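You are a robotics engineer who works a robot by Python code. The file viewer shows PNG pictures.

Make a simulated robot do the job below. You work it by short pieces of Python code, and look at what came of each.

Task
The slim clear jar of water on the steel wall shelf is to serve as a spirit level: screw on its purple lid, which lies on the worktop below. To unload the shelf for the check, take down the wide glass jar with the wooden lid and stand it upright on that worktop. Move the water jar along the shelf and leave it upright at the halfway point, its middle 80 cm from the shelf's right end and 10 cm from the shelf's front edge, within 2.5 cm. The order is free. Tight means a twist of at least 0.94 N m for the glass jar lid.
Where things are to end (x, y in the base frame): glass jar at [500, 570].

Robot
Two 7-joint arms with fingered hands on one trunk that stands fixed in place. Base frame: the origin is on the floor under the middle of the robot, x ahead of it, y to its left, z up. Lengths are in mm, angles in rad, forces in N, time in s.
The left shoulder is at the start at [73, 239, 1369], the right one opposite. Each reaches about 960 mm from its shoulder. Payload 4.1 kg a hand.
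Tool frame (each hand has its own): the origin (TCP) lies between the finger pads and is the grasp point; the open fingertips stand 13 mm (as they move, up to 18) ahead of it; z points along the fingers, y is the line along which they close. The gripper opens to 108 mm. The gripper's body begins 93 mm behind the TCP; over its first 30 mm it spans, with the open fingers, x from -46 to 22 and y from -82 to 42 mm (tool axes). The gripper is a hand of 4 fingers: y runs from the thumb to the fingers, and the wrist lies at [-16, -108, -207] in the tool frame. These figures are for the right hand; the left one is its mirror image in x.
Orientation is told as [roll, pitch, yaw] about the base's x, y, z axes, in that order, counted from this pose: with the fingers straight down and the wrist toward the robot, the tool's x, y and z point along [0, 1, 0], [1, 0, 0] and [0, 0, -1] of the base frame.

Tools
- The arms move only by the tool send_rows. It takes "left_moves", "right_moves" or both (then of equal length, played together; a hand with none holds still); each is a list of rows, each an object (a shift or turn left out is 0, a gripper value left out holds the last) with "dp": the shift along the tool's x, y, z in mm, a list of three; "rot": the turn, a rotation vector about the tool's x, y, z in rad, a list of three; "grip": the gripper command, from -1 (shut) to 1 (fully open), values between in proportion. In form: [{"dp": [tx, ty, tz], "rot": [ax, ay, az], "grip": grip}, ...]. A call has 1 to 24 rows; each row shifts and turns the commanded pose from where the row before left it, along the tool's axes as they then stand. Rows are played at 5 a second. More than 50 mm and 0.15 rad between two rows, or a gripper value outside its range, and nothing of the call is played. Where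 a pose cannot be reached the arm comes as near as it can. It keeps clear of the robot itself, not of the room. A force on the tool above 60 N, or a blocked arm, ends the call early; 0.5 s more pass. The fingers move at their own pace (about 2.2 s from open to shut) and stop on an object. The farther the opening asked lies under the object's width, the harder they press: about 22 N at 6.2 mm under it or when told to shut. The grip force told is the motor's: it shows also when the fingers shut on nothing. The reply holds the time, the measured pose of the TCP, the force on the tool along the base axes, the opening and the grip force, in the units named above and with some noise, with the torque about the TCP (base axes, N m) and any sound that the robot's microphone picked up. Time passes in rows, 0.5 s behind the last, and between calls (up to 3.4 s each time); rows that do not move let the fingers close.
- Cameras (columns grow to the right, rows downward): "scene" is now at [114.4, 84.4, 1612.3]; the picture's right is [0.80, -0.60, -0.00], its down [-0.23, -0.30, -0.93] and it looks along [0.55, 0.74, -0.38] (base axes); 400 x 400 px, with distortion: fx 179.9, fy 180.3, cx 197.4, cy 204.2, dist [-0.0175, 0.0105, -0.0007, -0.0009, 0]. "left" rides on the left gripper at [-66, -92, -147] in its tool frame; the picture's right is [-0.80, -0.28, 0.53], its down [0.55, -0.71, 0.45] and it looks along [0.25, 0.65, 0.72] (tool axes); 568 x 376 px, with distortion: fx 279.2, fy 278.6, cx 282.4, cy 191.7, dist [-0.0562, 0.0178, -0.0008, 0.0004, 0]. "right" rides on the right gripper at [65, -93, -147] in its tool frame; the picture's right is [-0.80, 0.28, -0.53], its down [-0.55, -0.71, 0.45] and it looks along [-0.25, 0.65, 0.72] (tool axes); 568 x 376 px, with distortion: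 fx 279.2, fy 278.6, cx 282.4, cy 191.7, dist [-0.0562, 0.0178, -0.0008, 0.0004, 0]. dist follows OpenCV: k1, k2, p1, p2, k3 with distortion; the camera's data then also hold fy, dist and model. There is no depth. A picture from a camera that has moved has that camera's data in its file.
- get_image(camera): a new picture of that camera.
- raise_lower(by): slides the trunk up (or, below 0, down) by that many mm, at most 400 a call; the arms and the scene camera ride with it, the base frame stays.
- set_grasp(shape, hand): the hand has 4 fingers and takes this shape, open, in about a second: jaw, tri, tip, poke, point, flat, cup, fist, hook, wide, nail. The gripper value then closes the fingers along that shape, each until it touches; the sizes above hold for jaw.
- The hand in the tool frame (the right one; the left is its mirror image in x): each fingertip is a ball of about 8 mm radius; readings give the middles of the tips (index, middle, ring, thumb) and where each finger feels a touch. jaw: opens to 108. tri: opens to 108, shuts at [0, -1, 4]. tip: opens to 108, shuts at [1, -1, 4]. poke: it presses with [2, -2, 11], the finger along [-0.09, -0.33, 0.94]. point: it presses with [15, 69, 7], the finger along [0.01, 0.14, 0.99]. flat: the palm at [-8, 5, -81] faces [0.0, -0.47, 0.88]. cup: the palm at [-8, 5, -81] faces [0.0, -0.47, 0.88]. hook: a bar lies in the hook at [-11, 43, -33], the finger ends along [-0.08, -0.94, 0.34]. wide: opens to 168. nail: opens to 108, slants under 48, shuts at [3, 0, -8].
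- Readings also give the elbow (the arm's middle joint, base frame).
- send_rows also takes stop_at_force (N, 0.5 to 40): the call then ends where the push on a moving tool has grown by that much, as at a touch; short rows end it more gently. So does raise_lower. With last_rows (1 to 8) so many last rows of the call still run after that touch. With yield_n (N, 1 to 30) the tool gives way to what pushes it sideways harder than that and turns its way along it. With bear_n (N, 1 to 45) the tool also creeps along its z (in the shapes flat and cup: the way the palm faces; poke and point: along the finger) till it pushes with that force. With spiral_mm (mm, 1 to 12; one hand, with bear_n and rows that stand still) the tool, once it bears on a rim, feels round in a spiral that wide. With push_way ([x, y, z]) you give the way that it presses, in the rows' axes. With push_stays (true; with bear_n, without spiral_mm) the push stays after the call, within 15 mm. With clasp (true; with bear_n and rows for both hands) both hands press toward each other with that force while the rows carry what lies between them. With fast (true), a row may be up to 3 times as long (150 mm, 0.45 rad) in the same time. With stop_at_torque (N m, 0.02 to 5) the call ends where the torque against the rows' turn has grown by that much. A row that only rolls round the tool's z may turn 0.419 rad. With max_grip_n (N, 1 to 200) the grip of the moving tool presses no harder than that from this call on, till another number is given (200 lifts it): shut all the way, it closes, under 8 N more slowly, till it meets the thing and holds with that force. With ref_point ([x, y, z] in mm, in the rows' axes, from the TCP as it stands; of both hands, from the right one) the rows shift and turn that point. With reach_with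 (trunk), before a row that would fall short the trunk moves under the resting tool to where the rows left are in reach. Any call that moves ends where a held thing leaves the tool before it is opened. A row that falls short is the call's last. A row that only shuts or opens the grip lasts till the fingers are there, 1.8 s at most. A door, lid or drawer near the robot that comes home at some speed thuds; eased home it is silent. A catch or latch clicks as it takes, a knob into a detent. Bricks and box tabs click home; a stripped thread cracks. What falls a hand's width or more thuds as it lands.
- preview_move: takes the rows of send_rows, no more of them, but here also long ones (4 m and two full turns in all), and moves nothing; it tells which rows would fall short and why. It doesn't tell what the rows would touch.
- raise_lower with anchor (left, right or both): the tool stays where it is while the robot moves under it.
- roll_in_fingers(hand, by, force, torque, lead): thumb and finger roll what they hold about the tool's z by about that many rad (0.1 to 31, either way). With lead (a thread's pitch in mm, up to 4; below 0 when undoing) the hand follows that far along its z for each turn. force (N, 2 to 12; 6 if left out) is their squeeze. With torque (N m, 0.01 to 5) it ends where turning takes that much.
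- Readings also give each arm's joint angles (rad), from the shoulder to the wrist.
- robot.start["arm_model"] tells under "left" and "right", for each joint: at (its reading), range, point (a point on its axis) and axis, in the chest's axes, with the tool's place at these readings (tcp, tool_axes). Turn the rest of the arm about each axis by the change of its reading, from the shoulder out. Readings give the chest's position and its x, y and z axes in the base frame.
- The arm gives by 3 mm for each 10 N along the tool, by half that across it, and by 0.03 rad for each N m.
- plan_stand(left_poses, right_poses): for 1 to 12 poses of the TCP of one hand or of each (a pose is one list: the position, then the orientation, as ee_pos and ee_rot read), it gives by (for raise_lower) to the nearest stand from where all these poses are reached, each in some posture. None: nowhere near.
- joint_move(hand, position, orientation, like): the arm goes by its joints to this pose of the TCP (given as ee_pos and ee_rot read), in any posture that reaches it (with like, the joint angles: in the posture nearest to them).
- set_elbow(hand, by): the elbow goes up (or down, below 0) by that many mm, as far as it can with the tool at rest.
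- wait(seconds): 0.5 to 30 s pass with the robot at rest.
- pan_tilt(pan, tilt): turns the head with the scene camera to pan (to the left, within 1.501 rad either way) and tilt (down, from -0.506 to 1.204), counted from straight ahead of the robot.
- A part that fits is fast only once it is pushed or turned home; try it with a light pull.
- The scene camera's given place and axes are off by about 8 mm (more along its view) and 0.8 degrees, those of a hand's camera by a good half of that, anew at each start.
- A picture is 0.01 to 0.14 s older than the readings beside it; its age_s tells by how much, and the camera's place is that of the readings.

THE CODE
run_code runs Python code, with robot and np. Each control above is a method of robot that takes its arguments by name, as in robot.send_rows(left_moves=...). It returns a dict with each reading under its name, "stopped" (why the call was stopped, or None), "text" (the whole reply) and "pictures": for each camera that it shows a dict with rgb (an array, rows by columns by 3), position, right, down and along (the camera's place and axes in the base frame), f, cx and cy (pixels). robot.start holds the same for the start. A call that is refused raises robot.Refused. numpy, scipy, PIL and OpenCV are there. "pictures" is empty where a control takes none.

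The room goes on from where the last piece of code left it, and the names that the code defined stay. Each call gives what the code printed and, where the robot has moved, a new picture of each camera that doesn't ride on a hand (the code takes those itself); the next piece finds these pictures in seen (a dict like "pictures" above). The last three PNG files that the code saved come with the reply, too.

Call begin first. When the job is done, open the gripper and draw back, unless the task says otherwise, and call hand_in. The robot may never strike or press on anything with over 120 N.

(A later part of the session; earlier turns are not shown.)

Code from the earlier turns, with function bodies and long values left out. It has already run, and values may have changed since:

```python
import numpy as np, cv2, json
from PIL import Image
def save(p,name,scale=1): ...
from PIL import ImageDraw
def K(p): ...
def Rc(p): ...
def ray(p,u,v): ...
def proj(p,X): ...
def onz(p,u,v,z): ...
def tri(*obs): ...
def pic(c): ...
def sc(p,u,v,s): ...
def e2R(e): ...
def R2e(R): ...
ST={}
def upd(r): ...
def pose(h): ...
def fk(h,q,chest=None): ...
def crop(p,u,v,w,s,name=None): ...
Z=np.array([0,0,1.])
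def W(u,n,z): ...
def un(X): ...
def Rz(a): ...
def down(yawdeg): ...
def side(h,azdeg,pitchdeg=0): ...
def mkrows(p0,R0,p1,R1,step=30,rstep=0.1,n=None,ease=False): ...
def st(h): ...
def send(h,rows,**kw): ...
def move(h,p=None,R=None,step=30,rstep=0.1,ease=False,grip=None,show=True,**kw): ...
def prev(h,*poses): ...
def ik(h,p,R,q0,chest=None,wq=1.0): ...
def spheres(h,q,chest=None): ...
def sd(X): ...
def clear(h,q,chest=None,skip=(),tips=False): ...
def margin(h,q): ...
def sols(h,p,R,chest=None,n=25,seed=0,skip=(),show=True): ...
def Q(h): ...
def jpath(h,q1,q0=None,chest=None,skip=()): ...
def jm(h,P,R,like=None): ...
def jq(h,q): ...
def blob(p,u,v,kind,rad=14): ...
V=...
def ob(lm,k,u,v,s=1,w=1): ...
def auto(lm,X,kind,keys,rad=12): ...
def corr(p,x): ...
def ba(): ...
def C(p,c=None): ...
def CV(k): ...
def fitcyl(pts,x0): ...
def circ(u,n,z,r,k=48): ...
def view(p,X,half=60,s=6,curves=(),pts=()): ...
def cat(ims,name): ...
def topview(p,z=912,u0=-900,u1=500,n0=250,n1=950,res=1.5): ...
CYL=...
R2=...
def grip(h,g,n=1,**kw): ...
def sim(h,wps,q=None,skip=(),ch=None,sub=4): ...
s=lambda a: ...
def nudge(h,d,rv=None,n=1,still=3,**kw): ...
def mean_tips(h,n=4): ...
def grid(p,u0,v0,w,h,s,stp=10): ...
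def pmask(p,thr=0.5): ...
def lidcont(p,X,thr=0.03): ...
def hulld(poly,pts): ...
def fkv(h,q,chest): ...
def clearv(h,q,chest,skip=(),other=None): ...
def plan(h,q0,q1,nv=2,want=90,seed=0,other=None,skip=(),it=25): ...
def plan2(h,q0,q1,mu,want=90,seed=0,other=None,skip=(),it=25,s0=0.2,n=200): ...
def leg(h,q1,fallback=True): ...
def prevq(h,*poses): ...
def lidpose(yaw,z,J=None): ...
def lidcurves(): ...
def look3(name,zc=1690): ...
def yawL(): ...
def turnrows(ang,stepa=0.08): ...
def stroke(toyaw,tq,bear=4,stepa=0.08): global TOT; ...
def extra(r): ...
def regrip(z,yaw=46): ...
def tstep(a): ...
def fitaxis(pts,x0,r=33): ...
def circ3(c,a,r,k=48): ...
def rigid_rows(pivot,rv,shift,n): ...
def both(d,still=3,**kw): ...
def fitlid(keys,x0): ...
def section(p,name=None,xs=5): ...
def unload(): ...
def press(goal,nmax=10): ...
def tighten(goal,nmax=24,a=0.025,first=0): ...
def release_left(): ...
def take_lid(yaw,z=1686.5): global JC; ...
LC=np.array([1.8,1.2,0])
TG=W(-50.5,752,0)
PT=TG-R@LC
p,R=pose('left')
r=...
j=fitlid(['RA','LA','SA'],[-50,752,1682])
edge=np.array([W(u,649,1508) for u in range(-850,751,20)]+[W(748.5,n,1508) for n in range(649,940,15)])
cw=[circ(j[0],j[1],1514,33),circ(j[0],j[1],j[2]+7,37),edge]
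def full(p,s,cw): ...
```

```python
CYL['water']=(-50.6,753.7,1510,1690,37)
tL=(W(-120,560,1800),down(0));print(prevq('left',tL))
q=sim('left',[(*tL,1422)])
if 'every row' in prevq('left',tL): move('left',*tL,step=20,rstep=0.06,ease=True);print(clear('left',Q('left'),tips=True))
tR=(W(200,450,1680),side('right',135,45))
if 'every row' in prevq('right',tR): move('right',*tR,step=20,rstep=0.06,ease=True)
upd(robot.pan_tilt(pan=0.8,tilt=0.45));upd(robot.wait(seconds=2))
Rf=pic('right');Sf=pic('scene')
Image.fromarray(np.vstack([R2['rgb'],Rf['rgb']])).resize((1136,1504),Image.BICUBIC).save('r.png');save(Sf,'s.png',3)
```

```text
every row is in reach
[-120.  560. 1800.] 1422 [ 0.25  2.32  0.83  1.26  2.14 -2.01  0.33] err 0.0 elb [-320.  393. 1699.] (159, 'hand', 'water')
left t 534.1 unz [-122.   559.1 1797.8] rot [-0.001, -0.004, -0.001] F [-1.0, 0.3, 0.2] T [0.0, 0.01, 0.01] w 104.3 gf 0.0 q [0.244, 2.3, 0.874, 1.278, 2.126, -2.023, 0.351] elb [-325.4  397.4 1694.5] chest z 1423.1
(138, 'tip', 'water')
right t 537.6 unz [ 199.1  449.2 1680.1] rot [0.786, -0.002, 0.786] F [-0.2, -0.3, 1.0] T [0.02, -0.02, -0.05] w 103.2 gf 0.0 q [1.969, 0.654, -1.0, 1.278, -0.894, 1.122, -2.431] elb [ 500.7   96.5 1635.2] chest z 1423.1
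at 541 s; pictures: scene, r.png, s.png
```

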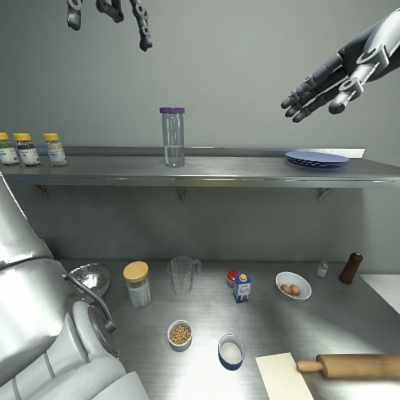

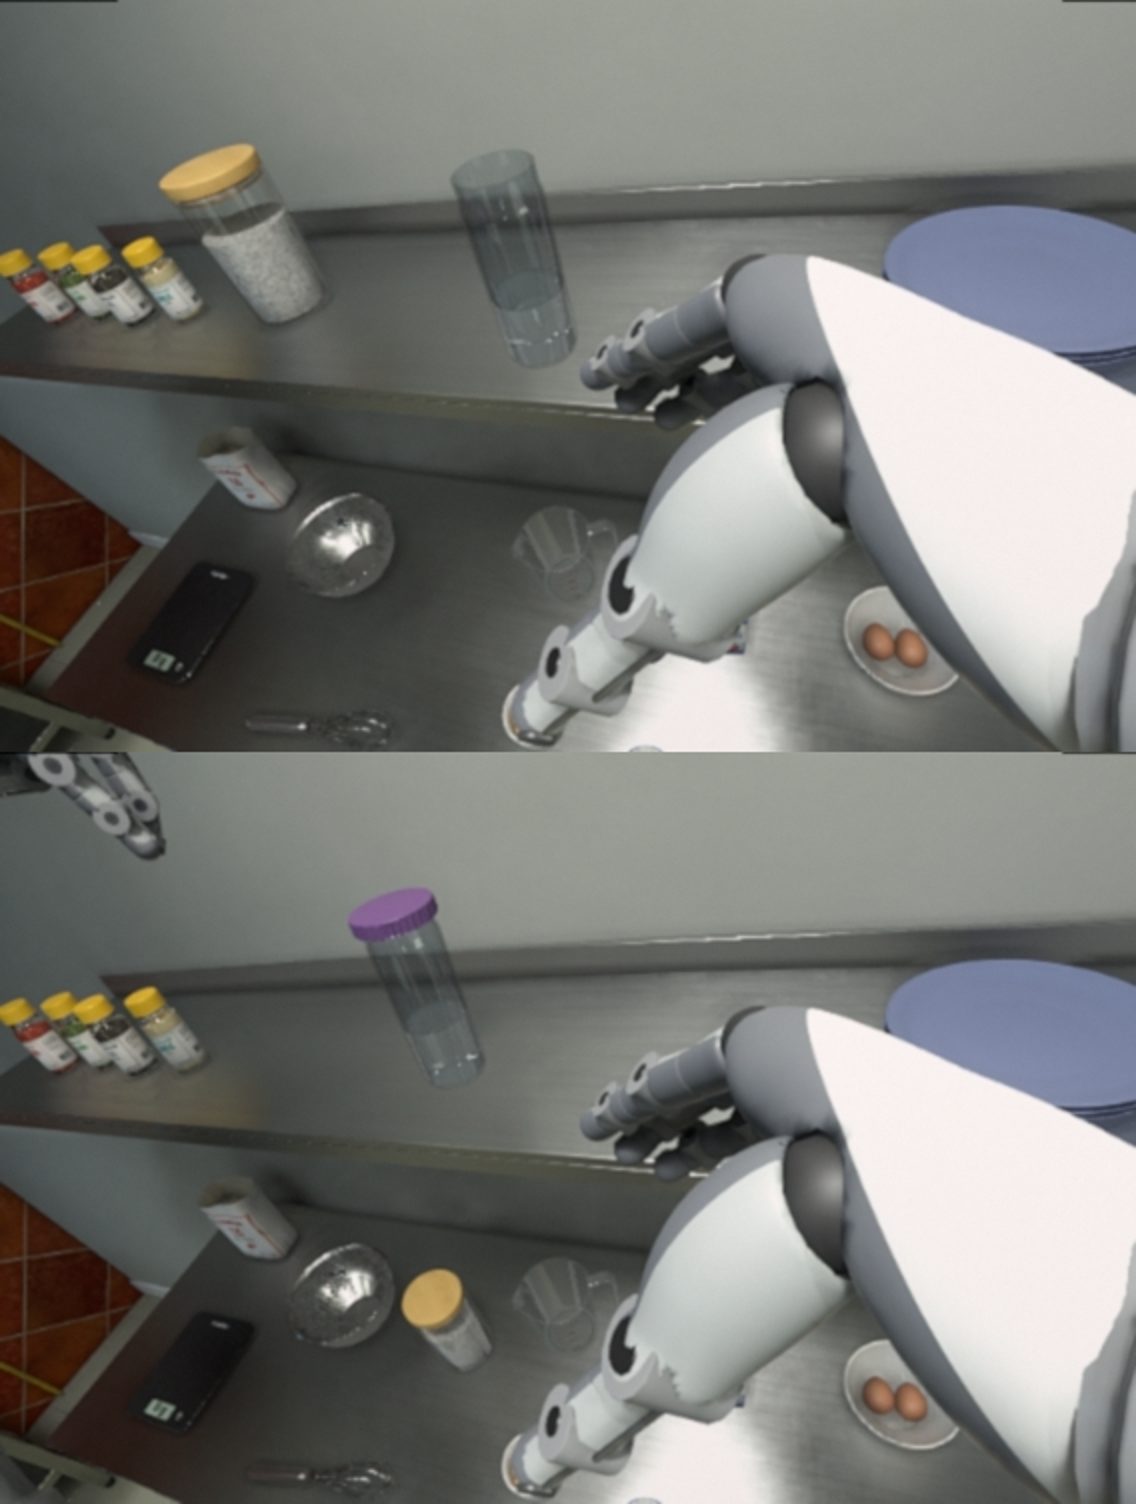

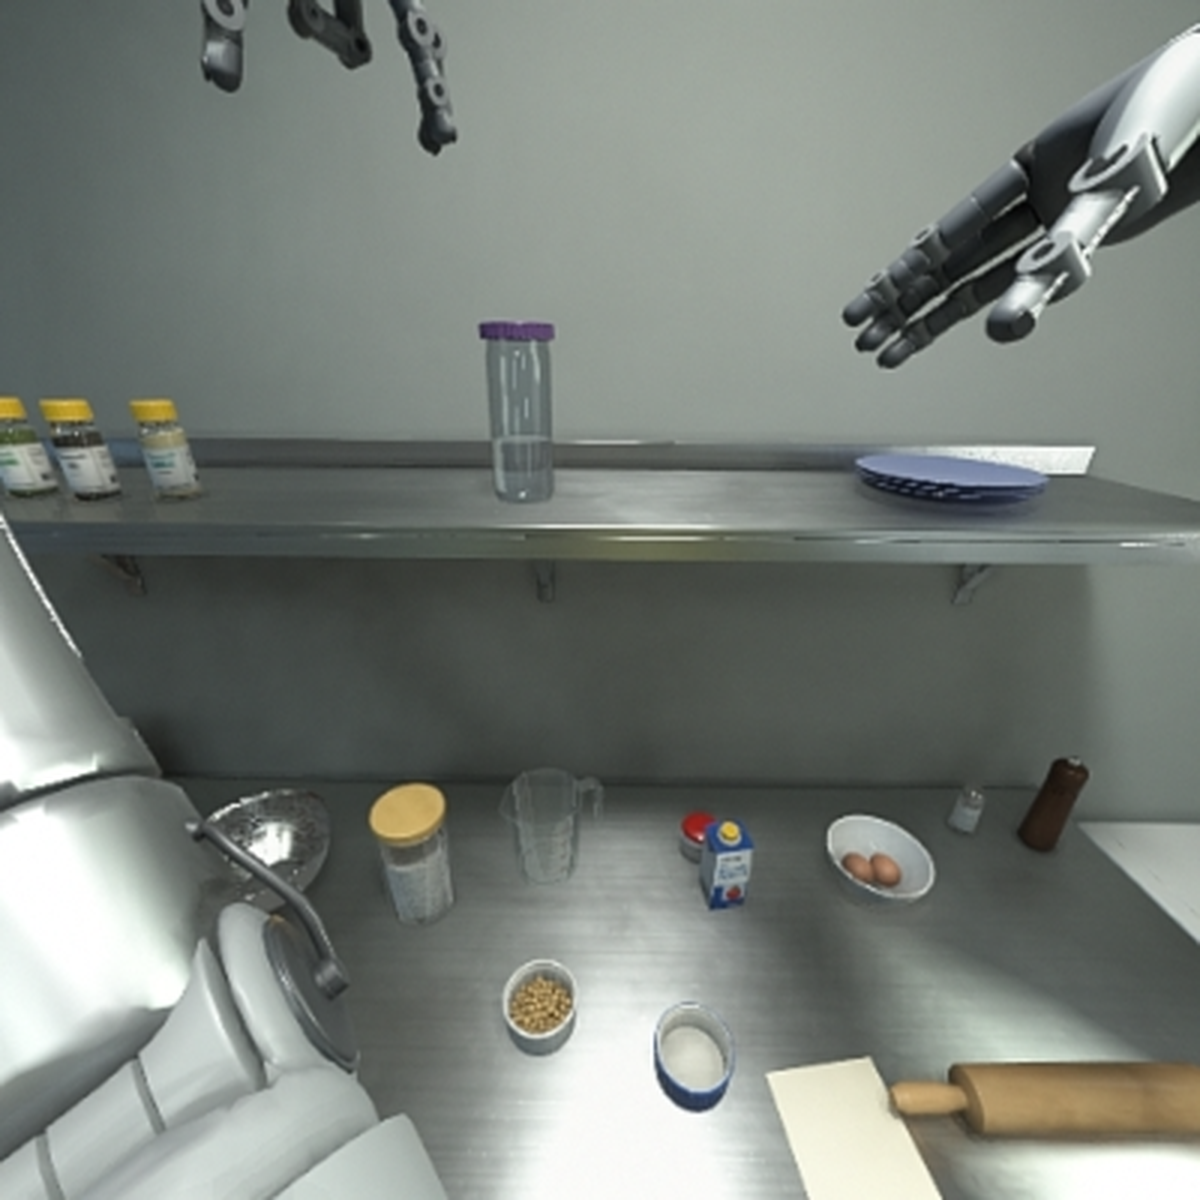

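Request:
hand_in()

```text
Handed in.
```

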